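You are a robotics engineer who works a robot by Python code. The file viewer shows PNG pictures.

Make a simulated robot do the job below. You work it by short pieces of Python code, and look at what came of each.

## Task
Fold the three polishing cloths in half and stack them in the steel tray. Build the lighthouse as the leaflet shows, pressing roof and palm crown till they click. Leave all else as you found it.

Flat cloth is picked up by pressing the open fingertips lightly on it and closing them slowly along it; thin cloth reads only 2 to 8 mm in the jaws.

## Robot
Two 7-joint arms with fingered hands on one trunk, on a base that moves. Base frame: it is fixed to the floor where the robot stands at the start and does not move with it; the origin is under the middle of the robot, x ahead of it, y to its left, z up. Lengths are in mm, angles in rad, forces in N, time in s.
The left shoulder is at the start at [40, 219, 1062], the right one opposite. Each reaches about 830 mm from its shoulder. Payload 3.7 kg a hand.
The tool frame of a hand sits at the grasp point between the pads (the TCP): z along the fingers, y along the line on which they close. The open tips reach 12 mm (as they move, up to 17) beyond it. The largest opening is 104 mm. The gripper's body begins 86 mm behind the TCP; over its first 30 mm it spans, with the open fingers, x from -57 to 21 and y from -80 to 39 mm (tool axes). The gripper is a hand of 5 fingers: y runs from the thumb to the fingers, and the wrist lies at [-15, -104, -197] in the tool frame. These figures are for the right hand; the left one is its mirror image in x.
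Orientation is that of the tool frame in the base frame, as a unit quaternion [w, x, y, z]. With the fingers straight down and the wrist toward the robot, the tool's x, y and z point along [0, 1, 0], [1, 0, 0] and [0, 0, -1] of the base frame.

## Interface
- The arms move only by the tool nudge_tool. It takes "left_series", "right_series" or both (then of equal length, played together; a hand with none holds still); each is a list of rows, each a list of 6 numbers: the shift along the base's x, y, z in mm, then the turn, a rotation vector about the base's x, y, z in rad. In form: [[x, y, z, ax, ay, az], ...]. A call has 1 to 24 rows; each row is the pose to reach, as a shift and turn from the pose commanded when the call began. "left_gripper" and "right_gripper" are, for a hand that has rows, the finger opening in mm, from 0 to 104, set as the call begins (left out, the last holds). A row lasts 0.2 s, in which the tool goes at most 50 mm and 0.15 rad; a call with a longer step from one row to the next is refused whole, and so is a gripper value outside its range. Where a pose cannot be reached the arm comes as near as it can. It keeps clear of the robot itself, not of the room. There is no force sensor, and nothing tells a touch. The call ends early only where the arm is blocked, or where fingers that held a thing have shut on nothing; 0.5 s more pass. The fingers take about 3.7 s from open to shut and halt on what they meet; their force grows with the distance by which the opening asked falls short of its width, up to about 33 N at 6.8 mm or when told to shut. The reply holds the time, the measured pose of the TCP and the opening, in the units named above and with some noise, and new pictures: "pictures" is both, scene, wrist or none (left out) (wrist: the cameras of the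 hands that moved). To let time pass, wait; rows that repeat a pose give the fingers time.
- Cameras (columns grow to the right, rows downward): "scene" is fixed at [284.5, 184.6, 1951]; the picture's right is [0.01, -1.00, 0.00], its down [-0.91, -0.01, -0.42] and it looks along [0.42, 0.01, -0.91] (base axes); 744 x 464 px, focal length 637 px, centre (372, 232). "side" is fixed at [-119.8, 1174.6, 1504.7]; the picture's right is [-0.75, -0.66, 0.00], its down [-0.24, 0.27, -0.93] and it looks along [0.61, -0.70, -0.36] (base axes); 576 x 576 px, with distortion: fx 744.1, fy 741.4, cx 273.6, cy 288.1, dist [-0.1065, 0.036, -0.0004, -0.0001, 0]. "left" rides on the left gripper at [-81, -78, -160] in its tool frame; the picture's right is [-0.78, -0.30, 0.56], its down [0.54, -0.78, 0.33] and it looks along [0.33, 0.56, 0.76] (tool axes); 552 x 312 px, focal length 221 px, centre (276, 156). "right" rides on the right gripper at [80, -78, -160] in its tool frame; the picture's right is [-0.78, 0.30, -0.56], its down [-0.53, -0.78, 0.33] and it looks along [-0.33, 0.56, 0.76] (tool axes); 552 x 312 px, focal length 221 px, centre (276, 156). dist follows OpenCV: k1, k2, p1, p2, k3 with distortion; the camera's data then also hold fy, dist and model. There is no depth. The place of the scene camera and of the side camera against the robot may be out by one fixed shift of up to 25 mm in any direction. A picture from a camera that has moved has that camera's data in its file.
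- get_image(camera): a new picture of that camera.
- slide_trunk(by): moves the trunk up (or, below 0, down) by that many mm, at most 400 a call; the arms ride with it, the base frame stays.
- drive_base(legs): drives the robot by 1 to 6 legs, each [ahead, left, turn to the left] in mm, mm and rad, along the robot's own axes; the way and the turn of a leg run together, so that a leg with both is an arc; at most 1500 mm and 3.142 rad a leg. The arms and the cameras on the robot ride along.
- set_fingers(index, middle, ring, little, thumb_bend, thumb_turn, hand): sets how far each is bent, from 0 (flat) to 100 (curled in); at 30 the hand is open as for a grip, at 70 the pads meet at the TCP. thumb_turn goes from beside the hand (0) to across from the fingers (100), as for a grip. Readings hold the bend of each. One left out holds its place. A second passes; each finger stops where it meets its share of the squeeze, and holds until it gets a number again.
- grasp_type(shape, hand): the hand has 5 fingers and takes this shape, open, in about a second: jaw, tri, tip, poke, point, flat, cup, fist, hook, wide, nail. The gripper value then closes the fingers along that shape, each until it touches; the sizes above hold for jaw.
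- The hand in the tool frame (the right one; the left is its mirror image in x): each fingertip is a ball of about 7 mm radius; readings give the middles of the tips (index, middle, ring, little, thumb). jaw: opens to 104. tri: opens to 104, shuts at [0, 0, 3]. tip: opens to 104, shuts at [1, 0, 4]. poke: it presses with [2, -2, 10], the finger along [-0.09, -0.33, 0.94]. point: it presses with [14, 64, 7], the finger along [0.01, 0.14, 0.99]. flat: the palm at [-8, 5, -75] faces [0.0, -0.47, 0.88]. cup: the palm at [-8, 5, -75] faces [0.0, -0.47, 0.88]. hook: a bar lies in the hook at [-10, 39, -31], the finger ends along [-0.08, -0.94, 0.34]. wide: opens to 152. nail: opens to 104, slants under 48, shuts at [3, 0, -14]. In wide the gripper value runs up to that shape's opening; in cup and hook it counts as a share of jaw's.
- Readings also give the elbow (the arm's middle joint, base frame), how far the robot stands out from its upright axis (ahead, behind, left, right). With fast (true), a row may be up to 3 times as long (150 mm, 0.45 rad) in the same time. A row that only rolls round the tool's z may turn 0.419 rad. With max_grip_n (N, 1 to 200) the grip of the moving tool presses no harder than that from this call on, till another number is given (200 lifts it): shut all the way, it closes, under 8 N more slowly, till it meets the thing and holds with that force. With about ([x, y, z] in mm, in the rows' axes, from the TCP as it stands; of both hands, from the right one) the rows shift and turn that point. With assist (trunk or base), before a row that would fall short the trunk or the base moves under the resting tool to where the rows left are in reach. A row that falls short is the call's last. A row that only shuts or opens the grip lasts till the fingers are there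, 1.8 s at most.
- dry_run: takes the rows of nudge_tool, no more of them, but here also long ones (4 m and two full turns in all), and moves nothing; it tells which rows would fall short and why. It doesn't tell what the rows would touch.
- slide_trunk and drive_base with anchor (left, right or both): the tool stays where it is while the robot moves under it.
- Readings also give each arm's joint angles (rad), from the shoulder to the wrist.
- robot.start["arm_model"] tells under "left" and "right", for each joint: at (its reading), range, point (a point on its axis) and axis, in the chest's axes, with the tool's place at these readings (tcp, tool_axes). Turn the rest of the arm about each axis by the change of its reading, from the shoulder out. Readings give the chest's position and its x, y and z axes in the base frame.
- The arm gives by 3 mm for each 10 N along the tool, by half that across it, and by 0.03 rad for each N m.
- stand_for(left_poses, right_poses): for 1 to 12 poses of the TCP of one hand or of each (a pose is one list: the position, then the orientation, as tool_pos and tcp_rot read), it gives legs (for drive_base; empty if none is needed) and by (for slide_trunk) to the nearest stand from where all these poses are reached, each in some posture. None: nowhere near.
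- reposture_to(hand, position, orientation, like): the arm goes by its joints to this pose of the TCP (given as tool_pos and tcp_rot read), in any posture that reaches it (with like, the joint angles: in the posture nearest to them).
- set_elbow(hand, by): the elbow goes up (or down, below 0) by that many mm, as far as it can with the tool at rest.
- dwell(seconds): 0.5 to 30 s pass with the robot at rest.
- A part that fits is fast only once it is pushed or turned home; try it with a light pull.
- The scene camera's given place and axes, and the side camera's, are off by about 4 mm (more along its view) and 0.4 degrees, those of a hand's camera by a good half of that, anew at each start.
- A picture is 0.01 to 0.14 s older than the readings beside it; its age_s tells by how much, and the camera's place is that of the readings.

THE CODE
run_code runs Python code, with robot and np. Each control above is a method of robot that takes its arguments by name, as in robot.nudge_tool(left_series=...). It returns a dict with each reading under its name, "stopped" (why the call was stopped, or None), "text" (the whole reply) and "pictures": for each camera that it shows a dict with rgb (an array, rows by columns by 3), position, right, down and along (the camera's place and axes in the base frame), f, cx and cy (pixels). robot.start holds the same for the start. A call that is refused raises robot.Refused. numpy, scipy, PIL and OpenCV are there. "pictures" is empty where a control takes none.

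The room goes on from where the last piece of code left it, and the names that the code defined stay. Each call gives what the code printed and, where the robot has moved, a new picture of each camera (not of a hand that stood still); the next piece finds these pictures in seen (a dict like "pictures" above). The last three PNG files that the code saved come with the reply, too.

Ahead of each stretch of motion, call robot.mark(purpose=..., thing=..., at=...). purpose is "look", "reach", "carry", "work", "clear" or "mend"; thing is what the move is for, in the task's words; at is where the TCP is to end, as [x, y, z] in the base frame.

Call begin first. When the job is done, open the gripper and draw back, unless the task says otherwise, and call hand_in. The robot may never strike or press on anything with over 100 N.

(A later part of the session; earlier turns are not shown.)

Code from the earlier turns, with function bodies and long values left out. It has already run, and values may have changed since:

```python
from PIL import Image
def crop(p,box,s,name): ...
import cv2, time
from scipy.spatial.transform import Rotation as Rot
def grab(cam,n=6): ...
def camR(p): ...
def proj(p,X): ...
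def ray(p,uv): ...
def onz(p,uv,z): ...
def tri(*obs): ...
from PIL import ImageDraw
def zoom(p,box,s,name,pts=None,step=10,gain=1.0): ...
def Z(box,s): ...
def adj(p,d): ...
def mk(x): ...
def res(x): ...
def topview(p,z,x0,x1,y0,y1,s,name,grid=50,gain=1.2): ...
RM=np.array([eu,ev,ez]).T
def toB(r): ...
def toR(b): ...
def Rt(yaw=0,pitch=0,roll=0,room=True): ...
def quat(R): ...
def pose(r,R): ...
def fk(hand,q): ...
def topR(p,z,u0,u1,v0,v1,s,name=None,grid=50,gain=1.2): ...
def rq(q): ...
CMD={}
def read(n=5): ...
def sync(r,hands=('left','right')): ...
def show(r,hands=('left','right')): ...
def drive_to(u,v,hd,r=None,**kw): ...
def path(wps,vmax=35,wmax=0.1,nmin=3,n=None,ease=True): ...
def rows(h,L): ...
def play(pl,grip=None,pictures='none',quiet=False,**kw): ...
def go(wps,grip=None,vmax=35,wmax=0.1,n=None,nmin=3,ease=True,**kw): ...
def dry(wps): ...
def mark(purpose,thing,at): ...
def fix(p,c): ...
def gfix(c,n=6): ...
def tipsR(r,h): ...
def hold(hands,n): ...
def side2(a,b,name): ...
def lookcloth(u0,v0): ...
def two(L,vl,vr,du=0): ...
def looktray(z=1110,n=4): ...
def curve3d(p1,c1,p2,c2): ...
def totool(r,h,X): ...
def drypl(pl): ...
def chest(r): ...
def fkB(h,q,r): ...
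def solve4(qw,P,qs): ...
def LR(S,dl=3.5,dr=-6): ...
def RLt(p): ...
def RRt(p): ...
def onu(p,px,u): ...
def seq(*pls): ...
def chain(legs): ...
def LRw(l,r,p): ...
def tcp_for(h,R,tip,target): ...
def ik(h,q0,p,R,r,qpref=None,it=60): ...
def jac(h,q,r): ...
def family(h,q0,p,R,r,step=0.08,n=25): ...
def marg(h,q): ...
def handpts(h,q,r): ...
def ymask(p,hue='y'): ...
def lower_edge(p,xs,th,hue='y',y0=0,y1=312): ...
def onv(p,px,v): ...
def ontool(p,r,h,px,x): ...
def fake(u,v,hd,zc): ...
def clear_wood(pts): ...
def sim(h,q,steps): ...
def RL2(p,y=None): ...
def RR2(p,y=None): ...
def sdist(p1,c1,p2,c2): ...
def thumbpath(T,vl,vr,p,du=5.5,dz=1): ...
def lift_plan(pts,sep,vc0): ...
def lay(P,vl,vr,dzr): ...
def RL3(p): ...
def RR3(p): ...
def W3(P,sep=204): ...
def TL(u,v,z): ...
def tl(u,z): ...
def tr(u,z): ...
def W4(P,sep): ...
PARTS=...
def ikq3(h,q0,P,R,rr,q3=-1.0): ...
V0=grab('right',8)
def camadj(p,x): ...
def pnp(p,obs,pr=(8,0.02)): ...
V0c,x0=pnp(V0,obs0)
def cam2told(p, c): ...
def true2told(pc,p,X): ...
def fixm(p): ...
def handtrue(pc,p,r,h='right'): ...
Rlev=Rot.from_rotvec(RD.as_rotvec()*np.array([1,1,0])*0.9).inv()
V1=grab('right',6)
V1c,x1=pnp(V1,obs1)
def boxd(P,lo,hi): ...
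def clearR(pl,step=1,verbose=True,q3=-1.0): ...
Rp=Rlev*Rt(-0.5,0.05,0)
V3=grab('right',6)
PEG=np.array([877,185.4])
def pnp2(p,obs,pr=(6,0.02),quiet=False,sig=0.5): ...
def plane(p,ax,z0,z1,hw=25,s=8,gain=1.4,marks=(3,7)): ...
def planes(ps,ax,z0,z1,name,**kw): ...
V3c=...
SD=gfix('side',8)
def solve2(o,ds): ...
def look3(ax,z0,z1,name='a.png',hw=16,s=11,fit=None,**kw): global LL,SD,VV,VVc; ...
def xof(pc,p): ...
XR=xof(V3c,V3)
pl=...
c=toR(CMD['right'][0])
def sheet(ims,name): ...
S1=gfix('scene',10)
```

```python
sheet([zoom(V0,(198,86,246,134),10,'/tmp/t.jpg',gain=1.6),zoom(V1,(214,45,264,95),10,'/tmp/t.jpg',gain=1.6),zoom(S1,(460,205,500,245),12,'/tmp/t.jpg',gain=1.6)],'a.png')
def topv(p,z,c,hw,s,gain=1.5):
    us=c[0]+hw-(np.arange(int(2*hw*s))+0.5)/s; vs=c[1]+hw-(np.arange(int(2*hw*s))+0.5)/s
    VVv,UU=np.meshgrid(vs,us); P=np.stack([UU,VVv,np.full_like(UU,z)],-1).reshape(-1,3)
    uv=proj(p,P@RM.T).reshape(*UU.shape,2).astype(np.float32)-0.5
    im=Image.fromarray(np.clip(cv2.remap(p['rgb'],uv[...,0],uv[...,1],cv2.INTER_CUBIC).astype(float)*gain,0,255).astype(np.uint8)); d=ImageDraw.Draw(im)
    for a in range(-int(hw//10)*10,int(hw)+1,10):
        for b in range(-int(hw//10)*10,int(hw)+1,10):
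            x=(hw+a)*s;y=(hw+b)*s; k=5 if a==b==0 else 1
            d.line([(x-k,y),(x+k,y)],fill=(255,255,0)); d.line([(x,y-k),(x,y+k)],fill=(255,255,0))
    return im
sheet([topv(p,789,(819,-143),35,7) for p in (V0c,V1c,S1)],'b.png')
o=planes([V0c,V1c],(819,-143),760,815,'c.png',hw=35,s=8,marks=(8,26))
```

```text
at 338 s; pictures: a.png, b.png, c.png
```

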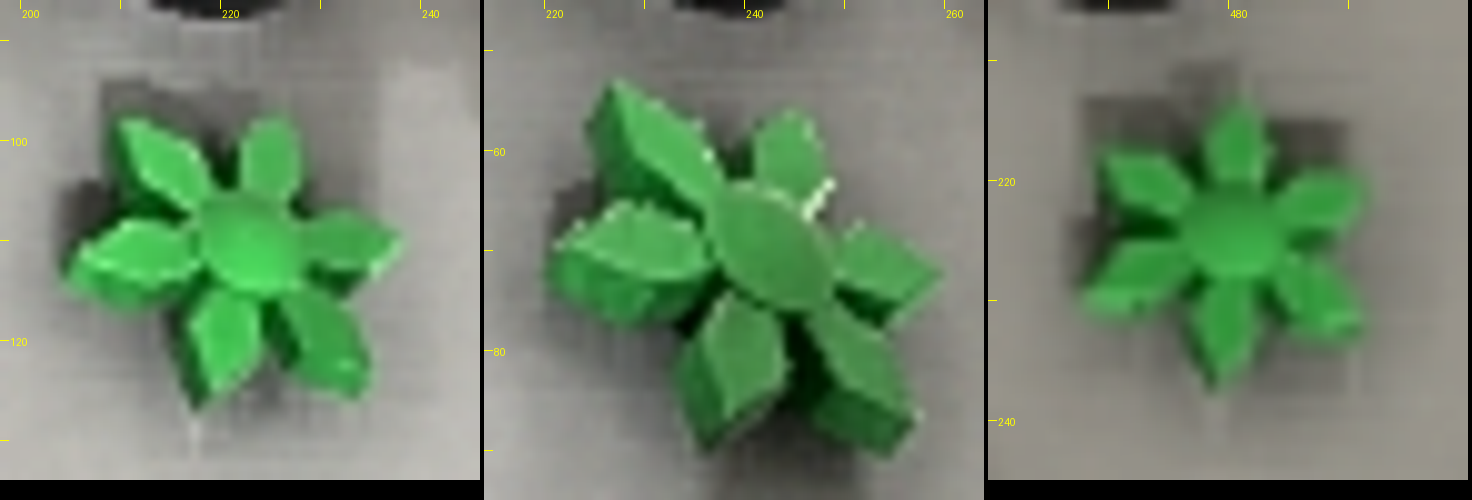

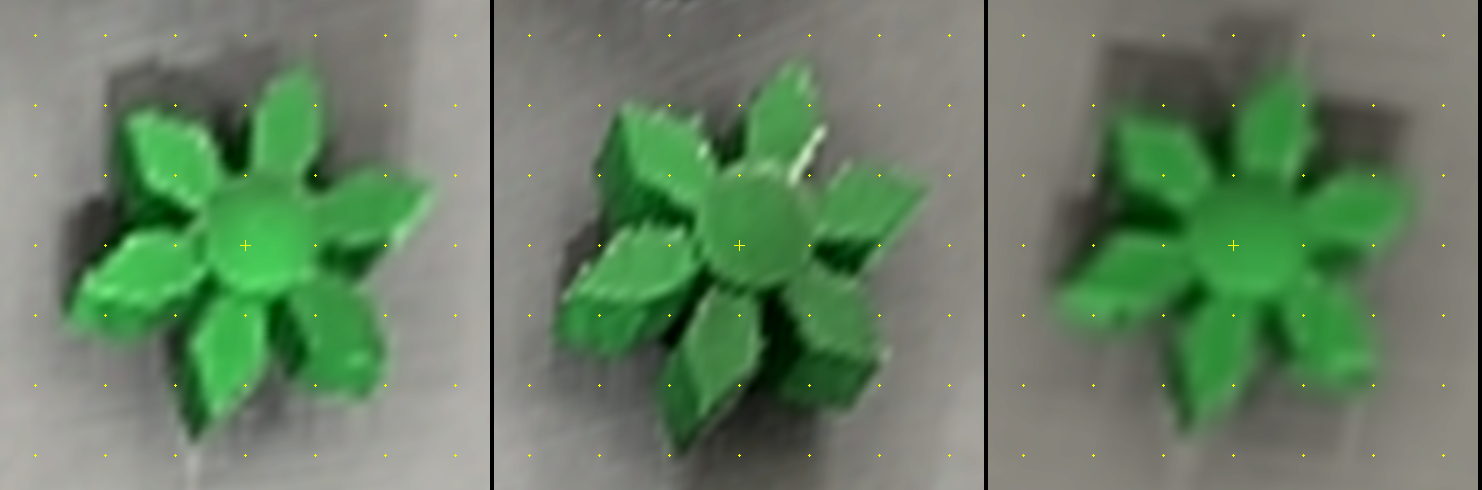

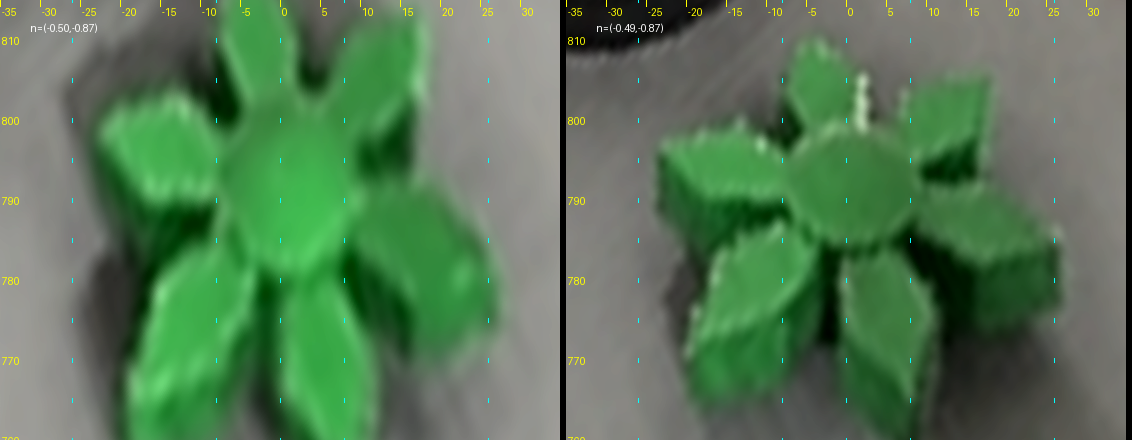

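```python
CAL=[(np.array([661,-154,823.]),-0.5,np.array([4.3,6.2,-1.8]),np.array([0.027,-0.007,-0.01])),(np.array([864,180,926.]),-0.5,np.array([1.0,4.6,-0.1]),np.array([0.015,-0.008,0.005]))]
def told(P,R,off,dr): return np.array(P,float)-off, Rot.from_rotvec(toB(dr)).inv()*R
PARTS['crown']=(819.3,-144.2,790.5,52)
off=np.array([3.5,6,-1.5]); dr=np.array([0.025,-0.007,-0.005])
Pg,Rg=told([819.3,-144.2,791],Rt(-0.783),off,dr); Pg=Pg+toR(Rt(-0.783).apply([0,2,0]))
c=toR(CMD['right'][0])
pl=path({'right':[(c+[-4,-8,14],Rp),([835,110,872],Rp),([795,20,858],Rlev*Rt(-0.6,0.03)),([808,-115,842],Rg),(Pg+[0,0,32],Rg)]},vmax=42)
clearR(pl,2); drypl(pl)
mark('clear','palm trunk',c+[-4,-8,14])
r=play(hold(['right'],1),grip=24,quiet=True)
mark('reach','palm crown',Pg)
r=play(pl,grip=62)
V4=grab('right',8)
zoom(V4,(0,0,552,312),2.5,'a.png',step=20)
```

```text
[[ 875.  177.  852.  587.    4.  973.  107.  122.  200.  127.]
 [ 849.  134.  870.  566.  -43.  991.   78.   80.  154.  153.]
 [ 807.   62.  866.  514. -104. 1013.   81.   81.  111.  220.]
 [ 796.  -13.  854.  472. -137. 1036.   92.   92.  108.  295.]
 [ 805.  -93.  846.  452. -150. 1052.   87.   87.  115.  375.]
 [ 815. -145.  828.  449. -151. 1051.   98.   98.  133.  430.]
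 [ 817. -152.  825.  449. -151. 1050.  101.  101.  136.  437.]]
min forearm,hand,cam,cam-tray [ 78.  80. 108. 127.] q [ 0.88  1.2  -1.    1.56  0.72 -1.22  1.21]
every row is in reach
t 342.7 stopped None base [250.9, 399.3, 0.132] chest [253.6, 396.5, 1125.5]
right room [ 816.8 -151.1  824.1] err [-0.4  0.5 -0.4] rot [-0.002 -0.003 -0.002] w 62.6 elbow [ 447. -150. 1052.] q [0.869, 1.208, -0.991, 1.576, 0.71, -1.225, 1.218]
   bend [47.0, 46.0, 95.0, 96.0, 46.0, 100.0] tips [[7.4, 37.0, 4.1], [-7.9, 38.3, 3.4], [-24.9, -7.0, -54.8], [-37.4, -7.5, -62.3], [0.0, -39.3, 4.2]]
at 343 s; pictures: scene, right, side, a.png
```

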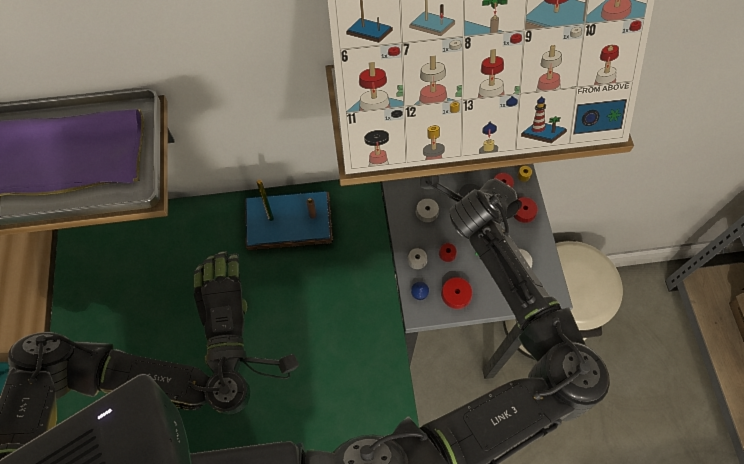

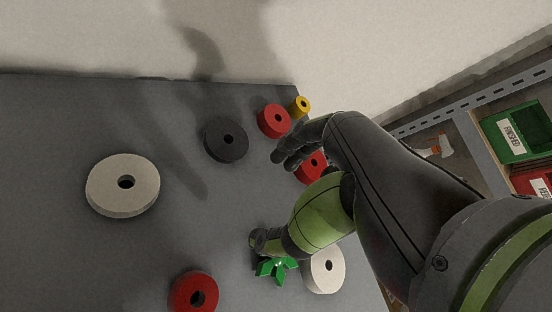

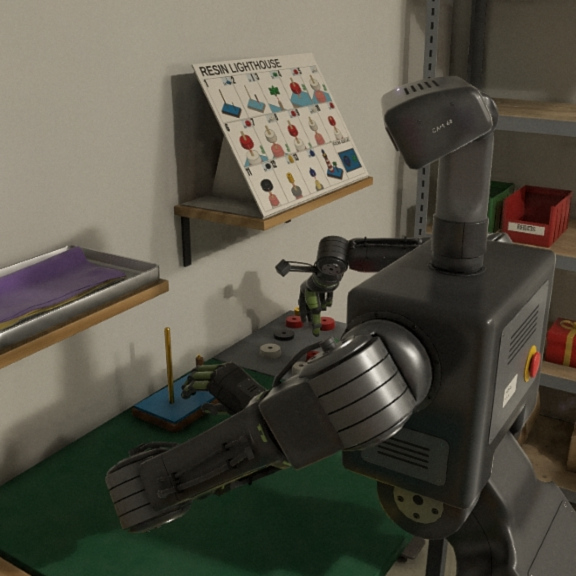

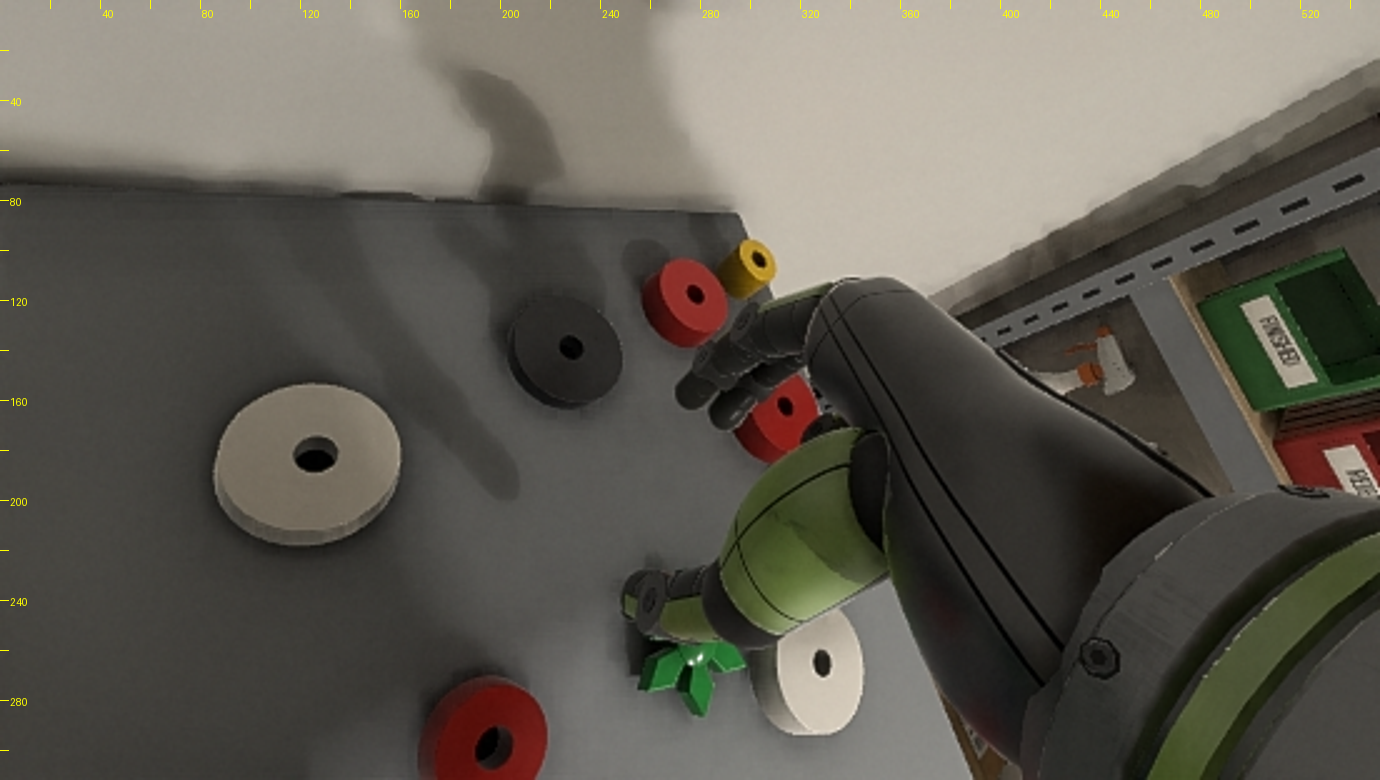

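```python
V4c=pnp2(V4,{'W4':(126.4,181.6),'gallery':(228.5,138.9),'R5':(278.2,117.6),'lantern':(303.5,103.9),'R3':(314.2,162.4),'W2':(328.9,265),'R7':(197.6,298.2)})
OFF,RD=handtrue(V4c,V4,r)
print(proj(V4c,toB([819.3,-144.2,790.5])), toR(onz(V4c,(278,263),790.5)))
S2=gfix('scene',8); SD=gfix('side',8)
sheet([zoom(V4,(220,190,340,310),6,'/tmp/t.jpg',gain=1.3),zoom(SD,(250,280,350,380),7,'/tmp/t.jpg',gain=1.4)],'a.png')
zoom(S2,(380,150,580,340),5,'b.png',gain=1.3)
```

```text
dpos [1.4 3.2 2.6] drot [ 0.032 -0.019  0.002] {'W4': [0.3, -0.3], 'gallery': [-0.4, 0.0], 'R5': [-0.2, 0.0], 'lantern': [0.2, -0.2], 'R3': [0.1, 0.0], 'W2': [-0.2, -0.1], 'R7': [0.1, 0.4]}
true TCP [ 823.2 -144.7  825. ] offset [6.4 6.4 0.9] drot [ 0.032 -0.019  0.002]
[255.938 203.997] [ 760.667 -146.208  790.5  ]
at 343 s; pictures: a.png, b.png
```

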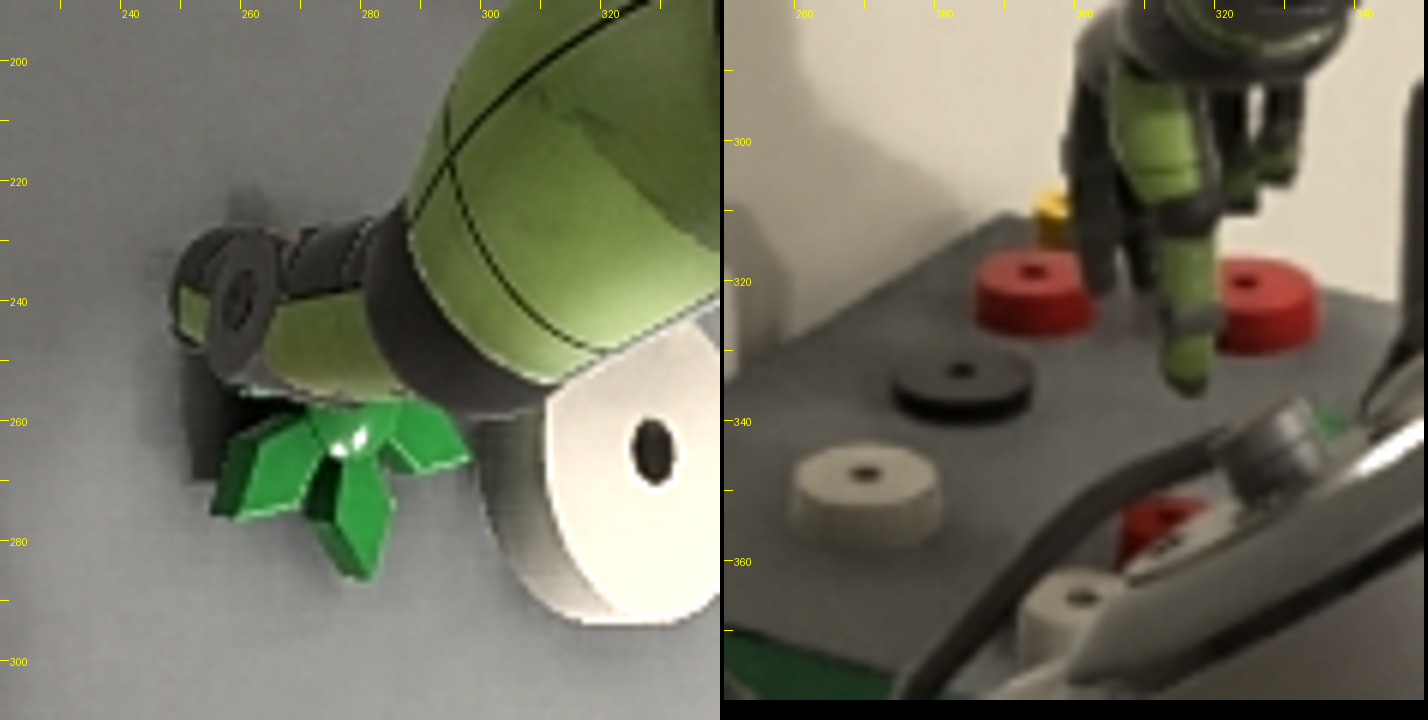

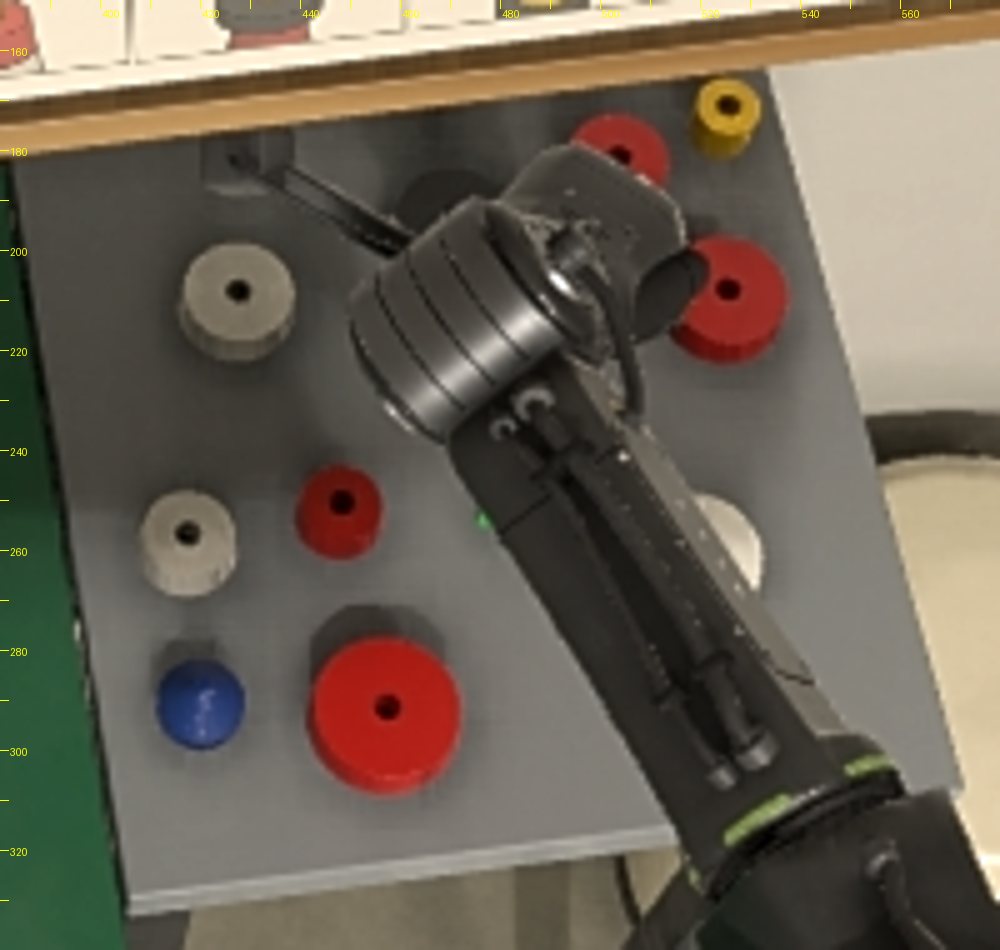

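```python
sheet([topv(V4c,789.5,(764,-148),35,10,1.2),topv(S2,789.5,(764,-148),35,10,1.2)],'a.png')
for px in [(257.6,276.3),(280.8,286.5),(298.3,266.7),(279,258)]: print(toR(onz(V4c,px,789.5)).round(1))
topR(V4c,793.5,660,980,-320,40,2.6,'b.png')
```

```text
[ 759.9 -122.9  789.5]
[ 741.3 -141.6  789.5]
[ 747.1 -167.5  789.5]
[ 763.8 -149.6  789.5]
at 343 s; pictures: a.png, b.png
```

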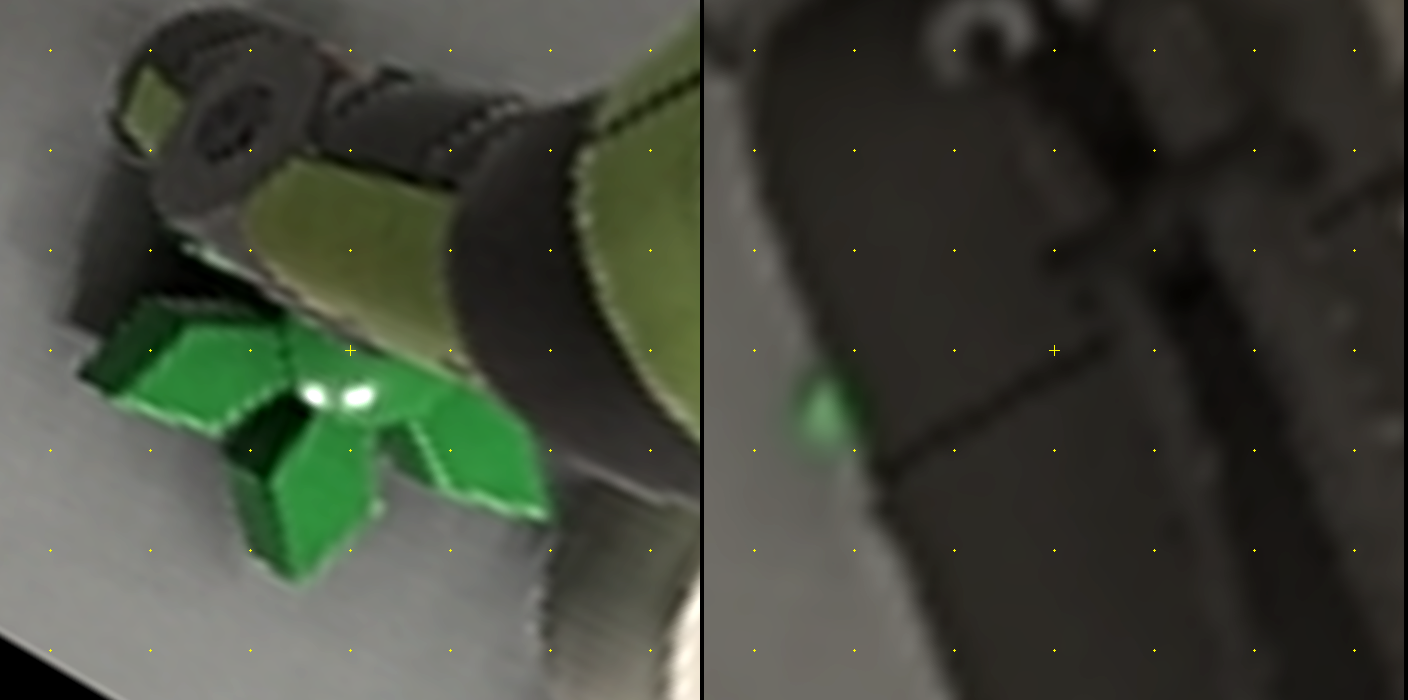

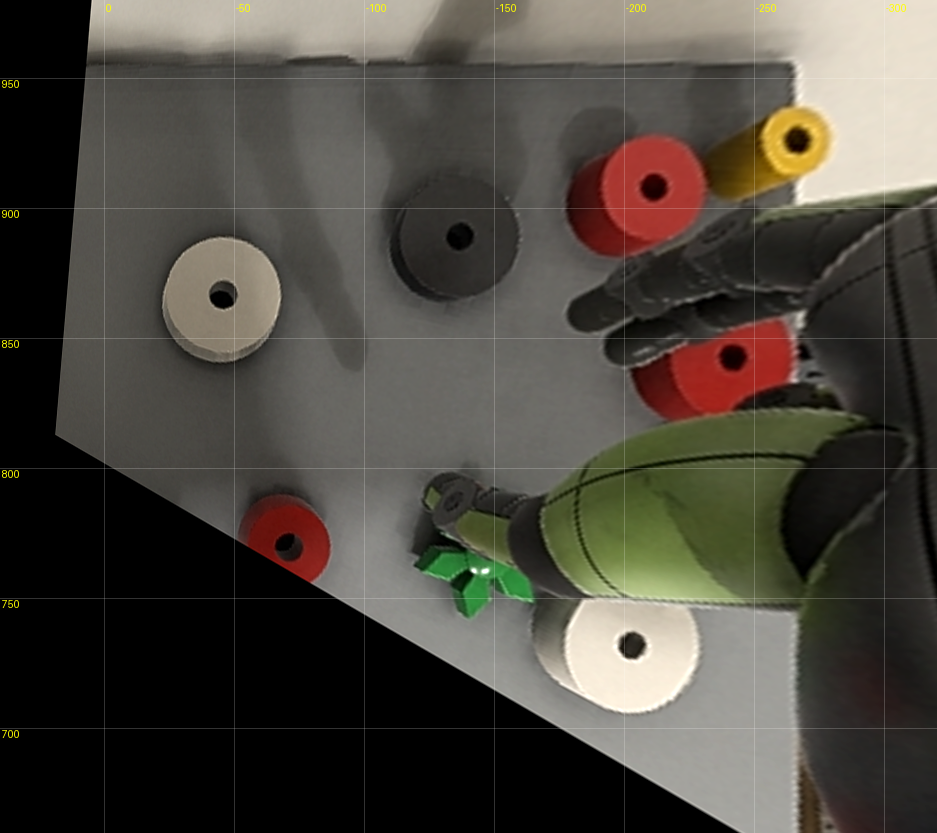

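```python
PARTS['crown']=(765.5,-149,790.5,52)
CAL.append((toR(r['right_tool_pos']),-0.783,OFF.copy(),toR(RD.as_rotvec())))
off=np.array([5.8,6.3,0.0]); dr=np.array([0.03,-0.015,-0.002])
Pg,Rg=told([765.5,-149,791],Rt(-0.783),off,dr); Pg=Pg+toR(Rt(-0.783).apply([0,2,0]))
mark('reach','palm crown',Pg)
r=go({'right':[(Pg+[12,1,29],Rg),(Pg+[0,0,11],Rg)]},vmax=22)
V5=grab('right',8)
def predpx(p,off=None):
    q=camadj(p,XR) 
    return {k:proj(q,toB(PARTS[k][:3])).round(1).tolist() for k in PARTS}
XR=xof(V4c,V4); pp=predpx(V5); print(pp)
zoom(V5,(0,0,552,312),2.5,'a.png',step=20,pts=[pp[k] for k in pp if k!='trunk'])
```

```text
t 343.9 stopped None base [250.9, 399.3, 0.132] chest [253.3, 396.3, 1125.5]
right room [ 760.2 -156.8  802.1] err [-1.  -0.   0.1] rot [ 0.003 -0.003  0.004] w 62.6 elbow [ 404. -167. 1073.] q [0.728, 1.368, -1.011, 1.749, 0.7, -1.138, 1.351]
   bend [47.0, 46.0, 95.0, 96.0, 46.0, 100.0] tips [[7.4, 37.0, 4.1], [-7.9, 38.3, 3.4], [-24.9, -7.0, -54.8], [-37.4, -7.5, -62.3], [0.0, -39.3, 4.2]]
{'trunk': [350.8, 326.1], 'crown': [266.3, 197.3], 'R1': [214.7, 354.0], 'W2': [320.1, 213.0], 'R3': [307.2, 114.6], 'W4': [100.6, 96.5], 'R5': [269.6, 66.2], 'W6': [49.5, 275.1], 'R7': [175.8, 222.1], 'gallery': [215.3, 78.2], 'lantern': [297.1, 56.7], 'roof': [46.9, 464.2]}
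at 344 s; pictures: scene, right, side, a.png
```

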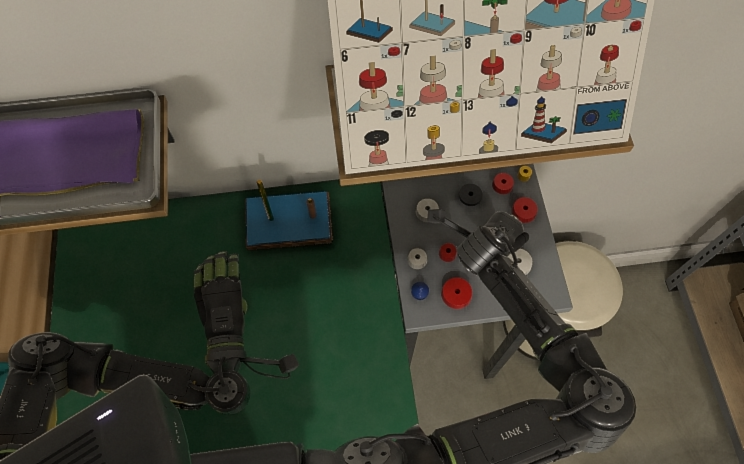

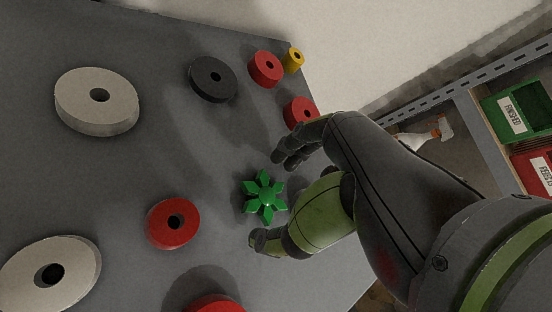

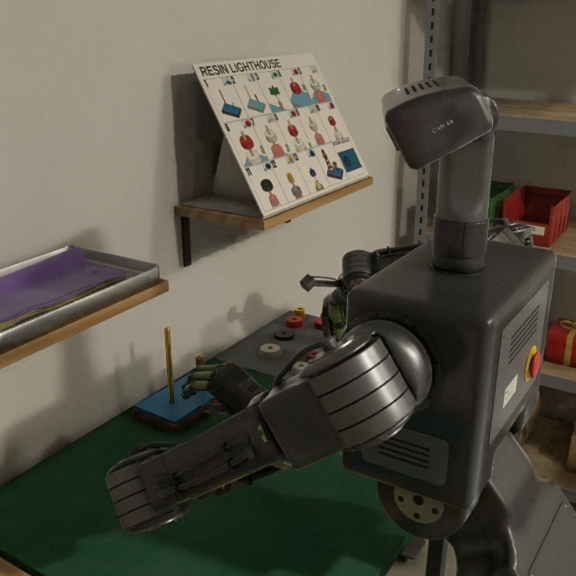

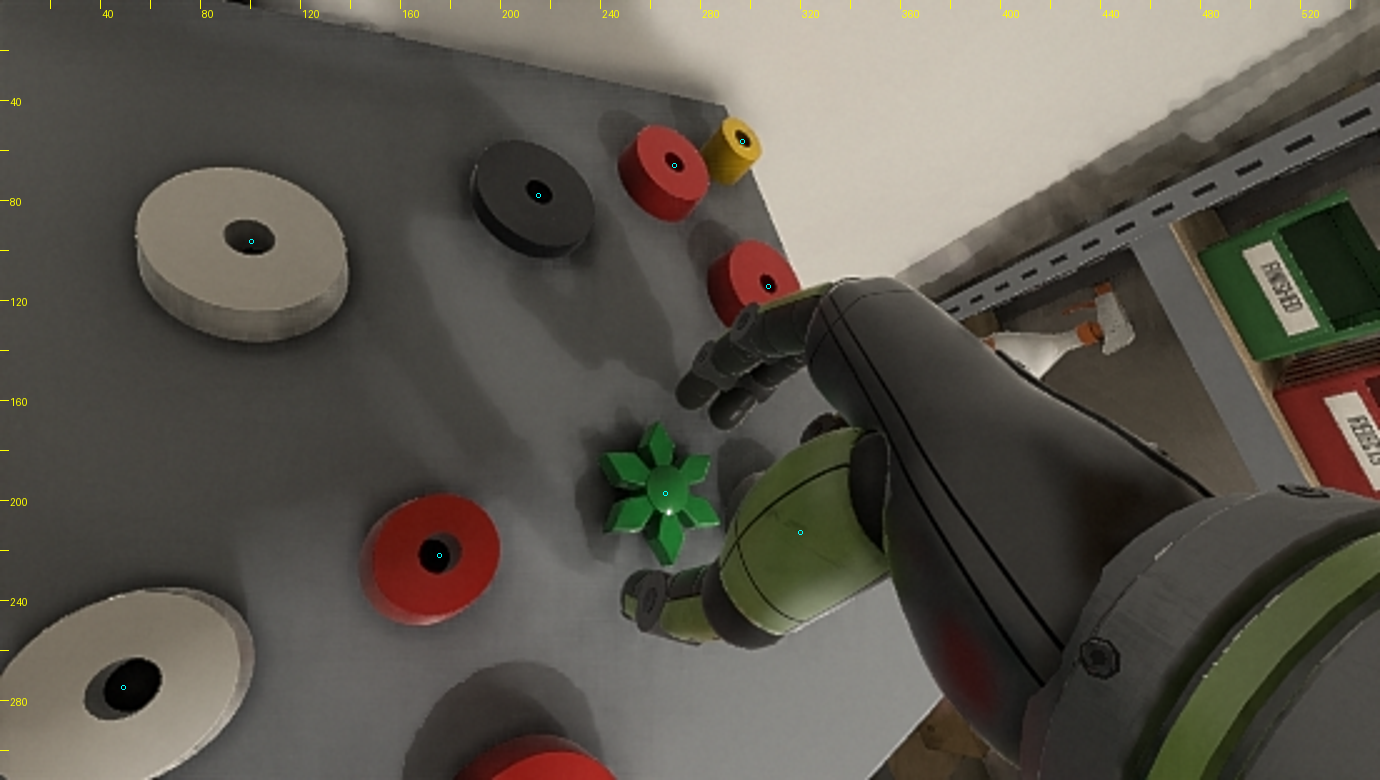

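```python
V5c=pnp2(V5,{'W4':(100,94.8),'gallery':(215.6,76.6),'R5':(269.8,65),'lantern':(297.2,55.6),'R3':(307.4,113.6),'R7':(175.9,221.2),'W6':(49.2,275.3)})
OFF,RD=handtrue(V5c,V5,r)
im=topv(V5c,789.5,(765.5,-149),45,10,1.4); d=ImageDraw.Draw(im)
T=toR(r['right_tool_pos'])+OFF; Rtrue=RD*rq(r['right_tcp_rot'])
tt=T+toR(Rtrue.apply(r['right_fingertips']))[[0,1,4]]; print(tt.round(1))
for t in tt:
    x=(45-(t[1]+149))*10; y=(45-(t[0]-765.5))*10; d.ellipse([x-72,y-72,x+72,y+72],outline=(255,0,255))
im.save('a.png')
```

```text
dpos [2.6 4.2 1.4] drot [ 0.026 -0.011 -0.002] {'W4': [0.0, -0.1], 'gallery': [-0.2, 0.1], 'R5': [-0.0, -0.1], 'lantern': [0.1, -0.1], 'R3': [-0.2, 0.1], 'R7': [0.3, 0.3], 'W6': [-0.1, -0.2]}
true TCP [ 766.2 -150.2  802.3] offset [6.  6.6 0.2] drot [ 0.026 -0.011 -0.002]
[[ 797.7 -170.9  798.2]
 [ 787.9 -182.7  798.9]
 [ 738.2 -122.6  798.1]]
at 344 s; pictures: a.png
```

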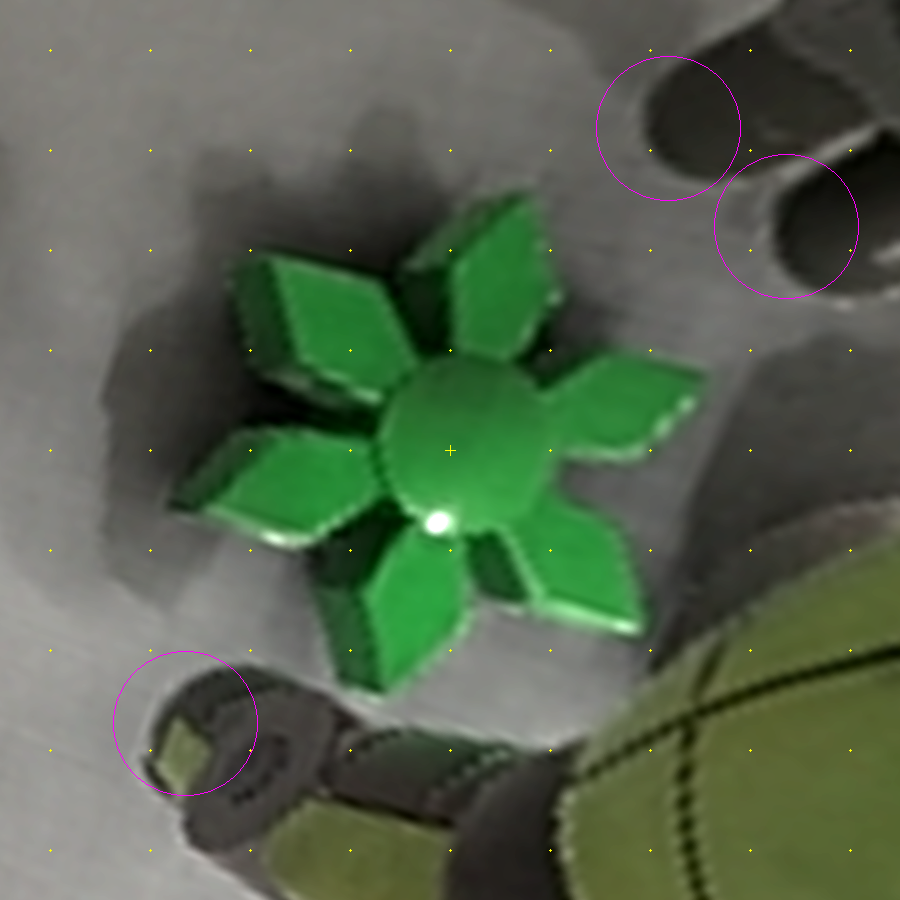

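```python
CAL.append((toR(r['right_tool_pos']),-0.783,OFF.copy(),toR(RD.as_rotvec())))
c=toR(CMD['right'][0])
r=go({'right':[(c+[1.2,-0.5,-11.2],Rg)]},n=3,quiet=True)
r=play(hold(['right'],2),grip=0,max_grip_n=20)
V6=grab('right',8)
tp=np.array(r['right_tool_pos'])+rq(r['right_tcp_rot']).apply(r['right_fingertips'])
zoom(V6,(200,130,340,250),8,'c.png',pts=proj(fixm(V6),tp[[0,1,4]]),gain=1.4)
```

```text
t 346.8 stopped None base [250.9, 399.3, 0.132] chest [253.2, 396.5, 1125.5]
right room [ 761.5 -157.5  791.4] err [-0.9 -0.3  0.6] rot [ 0.005 -0.002  0.004] w 30.7 elbow [ 406. -165. 1069.] q [0.714, 1.353, -1.018, 1.726, 0.684, -1.119, 1.358]
   bend [60.0, 59.0, 99.0, 100.0, 55.0, 100.0] tips [[8.9, 20.1, 3.9], [-8.1, 21.0, 3.5], [-24.0, -7.3, -61.5], [-35.2, -7.6, -66.8], [0.1, -27.0, 2.5]]
at 347 s; pictures: scene, right, side, c.png
```

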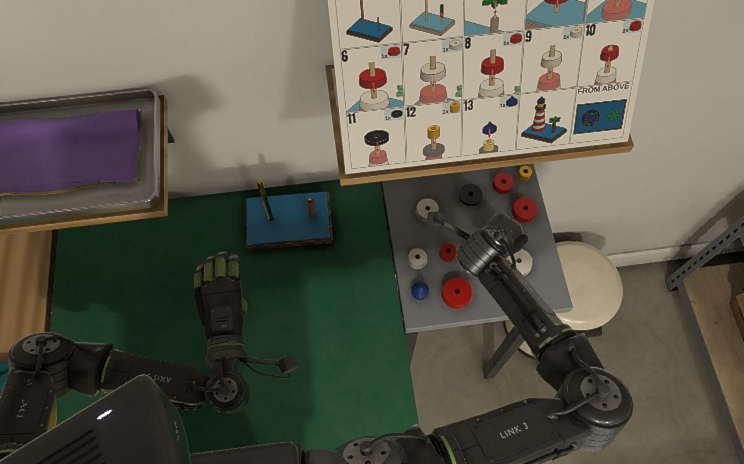

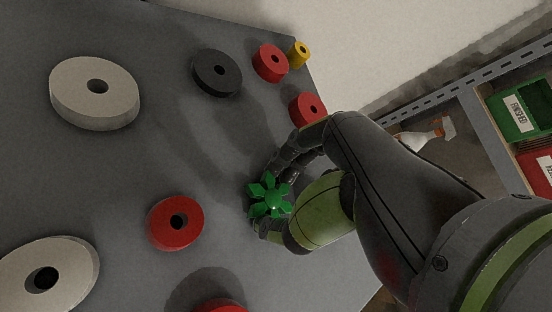

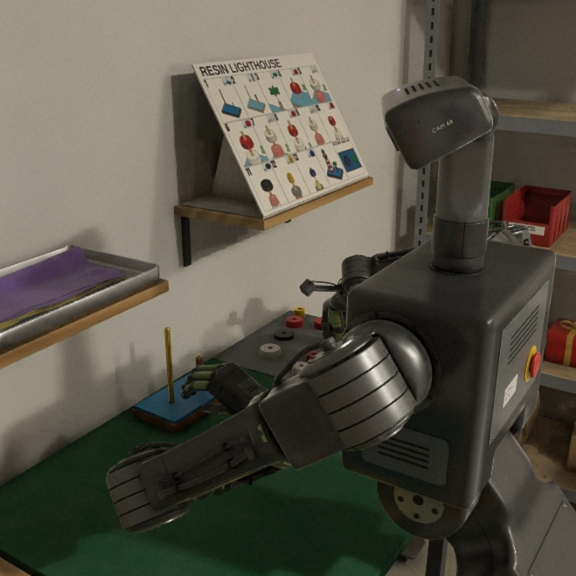

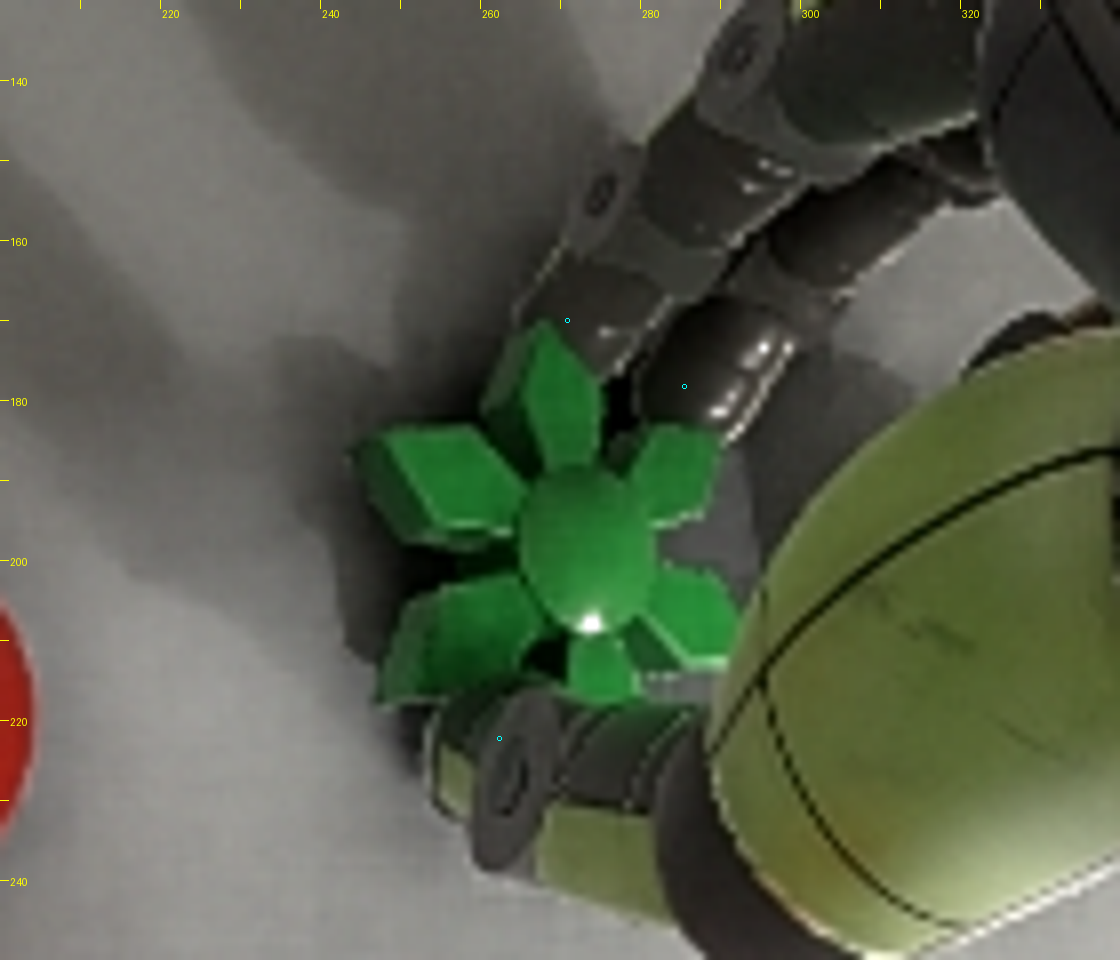

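```python
offP=np.array([1.0,4.6,-0.1]); drP=np.array([0.015,-0.008,0.005])
c=toR(CMD['right'][0])
for yaw in (-0.02,-0.15,-0.5,-0.9,-1.06):
    Pp,Rp=told([877,185.4,888],Rt(yaw),offP,drP)
    pl=path({'right':[(c+[0,2,35],Rg),([770,-60,850],Rg),([800,90,880],Rot.from_rotvec((Rp*Rg.inv()).as_rotvec()*0.6)*Rg),(Pp+[-22,-6,4],Rp),(Pp,Rp)]},vmax=42)
    print('yaw',yaw,len(pl['right']))
    for q3 in (-0.9,-1.15): clearR(pl,1,False,q3)
    drypl(pl)
# wrist / forearm radii from the side picture
zoom(SD,(270,225,420,300),8,'a.png',gain=1.5,pts=proj(SD,np.array([toB(p) for p in handpts('right',np.array([0.869, 1.208, -0.991, 1.576, 0.71, -1.225, 1.218]),r)[1][3:]])))
```

```text
yaw -0.02 15
min forearm,hand,cam,cam-tray [ 47.  48.  93. 129.] q [ 1.01  0.6  -0.9   1.7   0.64 -1.51  0.81]
min forearm,hand,cam,cam-tray [ 43.  48.  93. 129.] q [ 1.18  0.68 -1.15  1.7   0.76 -1.4   0.94]
every row is in reach
yaw -0.15 13
min forearm,hand,cam,cam-tray [ 56.  60.  93. 121.] q [ 1.01  0.56 -0.9   1.7   0.57 -1.59  0.93]
min forearm,hand,cam,cam-tray [ 50.  60.  93. 121.] q [ 1.18  0.64 -1.15  1.7   0.7  -1.49  1.07]
every row is in reach
yaw -0.5 13
min forearm,hand,cam,cam-tray [ 68.  68.  93. 105.] q [ 1.02  0.45 -0.9   1.64  0.4  -1.81  1.2 ]
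min forearm,hand,cam,cam-tray [ 65.  68.  93. 105.] q [ 1.18  0.53 -1.15  1.64  0.59 -1.72  1.36]
every row is in reach
yaw -0.9 13
min forearm,hand,cam,cam-tray [ 65.  65.  94. 103.] q [ 1.05  0.31 -0.9   1.49  0.28 -2.02  1.48]
min forearm,hand,cam,cam-tray [ 65.  65.  94. 103.] q [ 1.2   0.4  -1.15  1.49  0.53 -1.95  1.66]
every row is in reach
yaw -1.06 13
min forearm,hand,cam,cam-tray [ 64.  64.  94. 106.] q [ 1.07  0.26 -0.9   1.41  0.25 -2.09  1.59]
min forearm,hand,cam,cam-tray [ 64.  64.  94. 106.] q [ 1.21  0.35 -1.15  1.41  0.53 -2.02  1.78]
every row is in reach
at 347 s; pictures: scene, side, a.png
```

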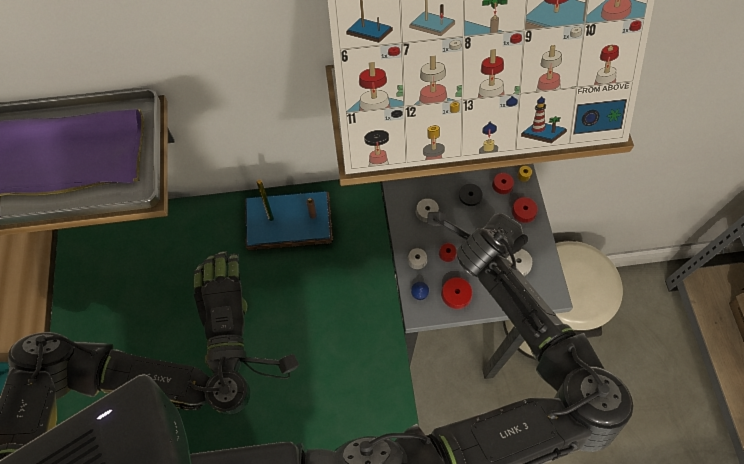

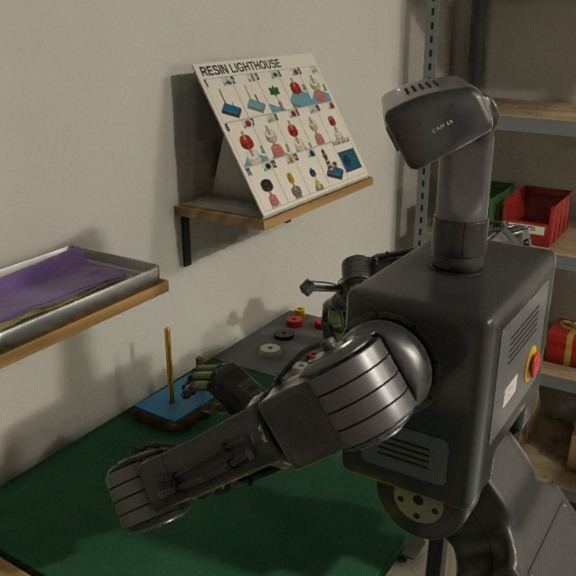

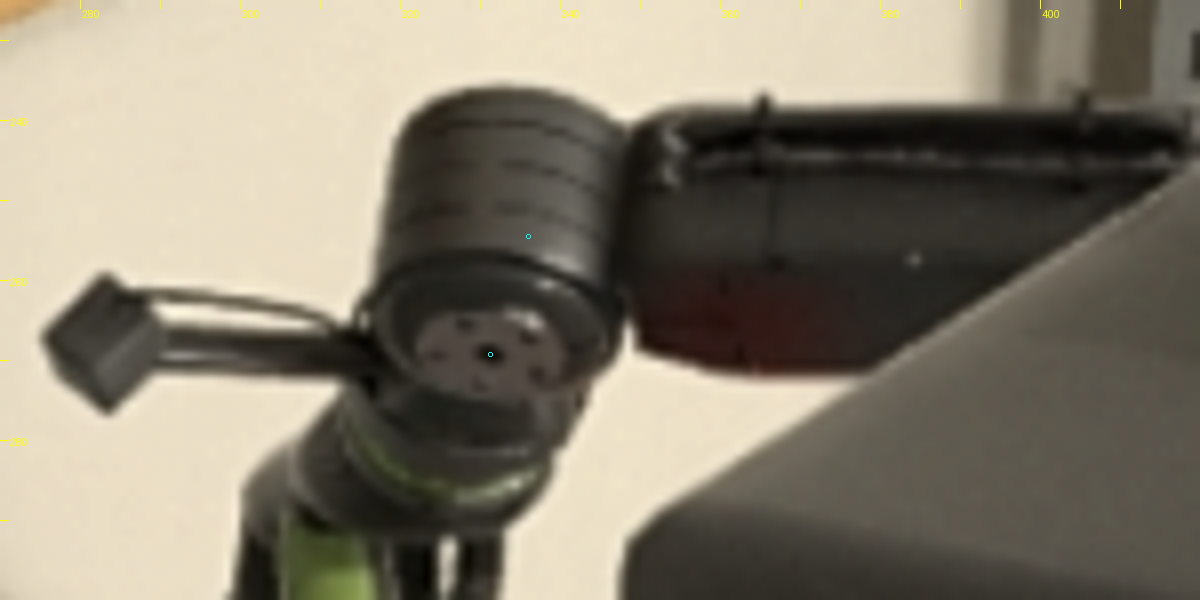

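```python
yaw=-0.95
Pp,Rp=told([877,185.4,888.5],Rt(yaw),offP,drP); Pp=Pp-toR(Rt(yaw).apply([0,-3,0]))
c=toR(CMD['right'][0])
pl=path({'right':[(c+[0,2,32],Rg),([765,-60,852],Rg),([795,90,885],Rot.from_rotvec((Rp*Rg.inv()).as_rotvec()*0.6)*Rg),(Pp+[-22,-10,6],Rp),(Pp,Rp)]},vmax=40)
clearR(pl,1,False,-1.15)
mark('carry','palm crown',Pp-[0,0,13])
r=play(pl)
V7=grab('right',8)
zoom(V7,(0,0,552,312),2.5,'b.png',step=20,gain=1.3)
XR=xof(V3c,V3)
o=look3(PEG,840,920,hw=32,s=7.5,marks=(3,8.5))
```

```text
min forearm,hand,cam,cam-tray [ 66.  66.  91. 106.] q [ 1.21  0.39 -1.15  1.46  0.53 -1.97  1.69]
t 350.1 stopped None base [250.9, 399.3, 0.132] chest [254.3, 398.2, 1125.3]
right room [877.5 178.3 889.4] err [-0.3 -0.1  0.8] rot [-0.004  0.002 -0.002] w 30.7 elbow [ 633.   21. 1074.] q [1.382, 0.445, -1.414, 1.48, 0.771, -1.871, 1.848]
   bend [60.0, 59.0, 100.0, 100.0, 55.0, 100.0] tips [[8.9, 20.1, 3.9], [-8.1, 21.0, 3.5], [-25.3, -4.2, -66.1], [-36.7, -4.7, -71.8], [0.1, -27.0, 2.5]]
at 350 s; pictures: scene, right, side, b.png, a.png
```

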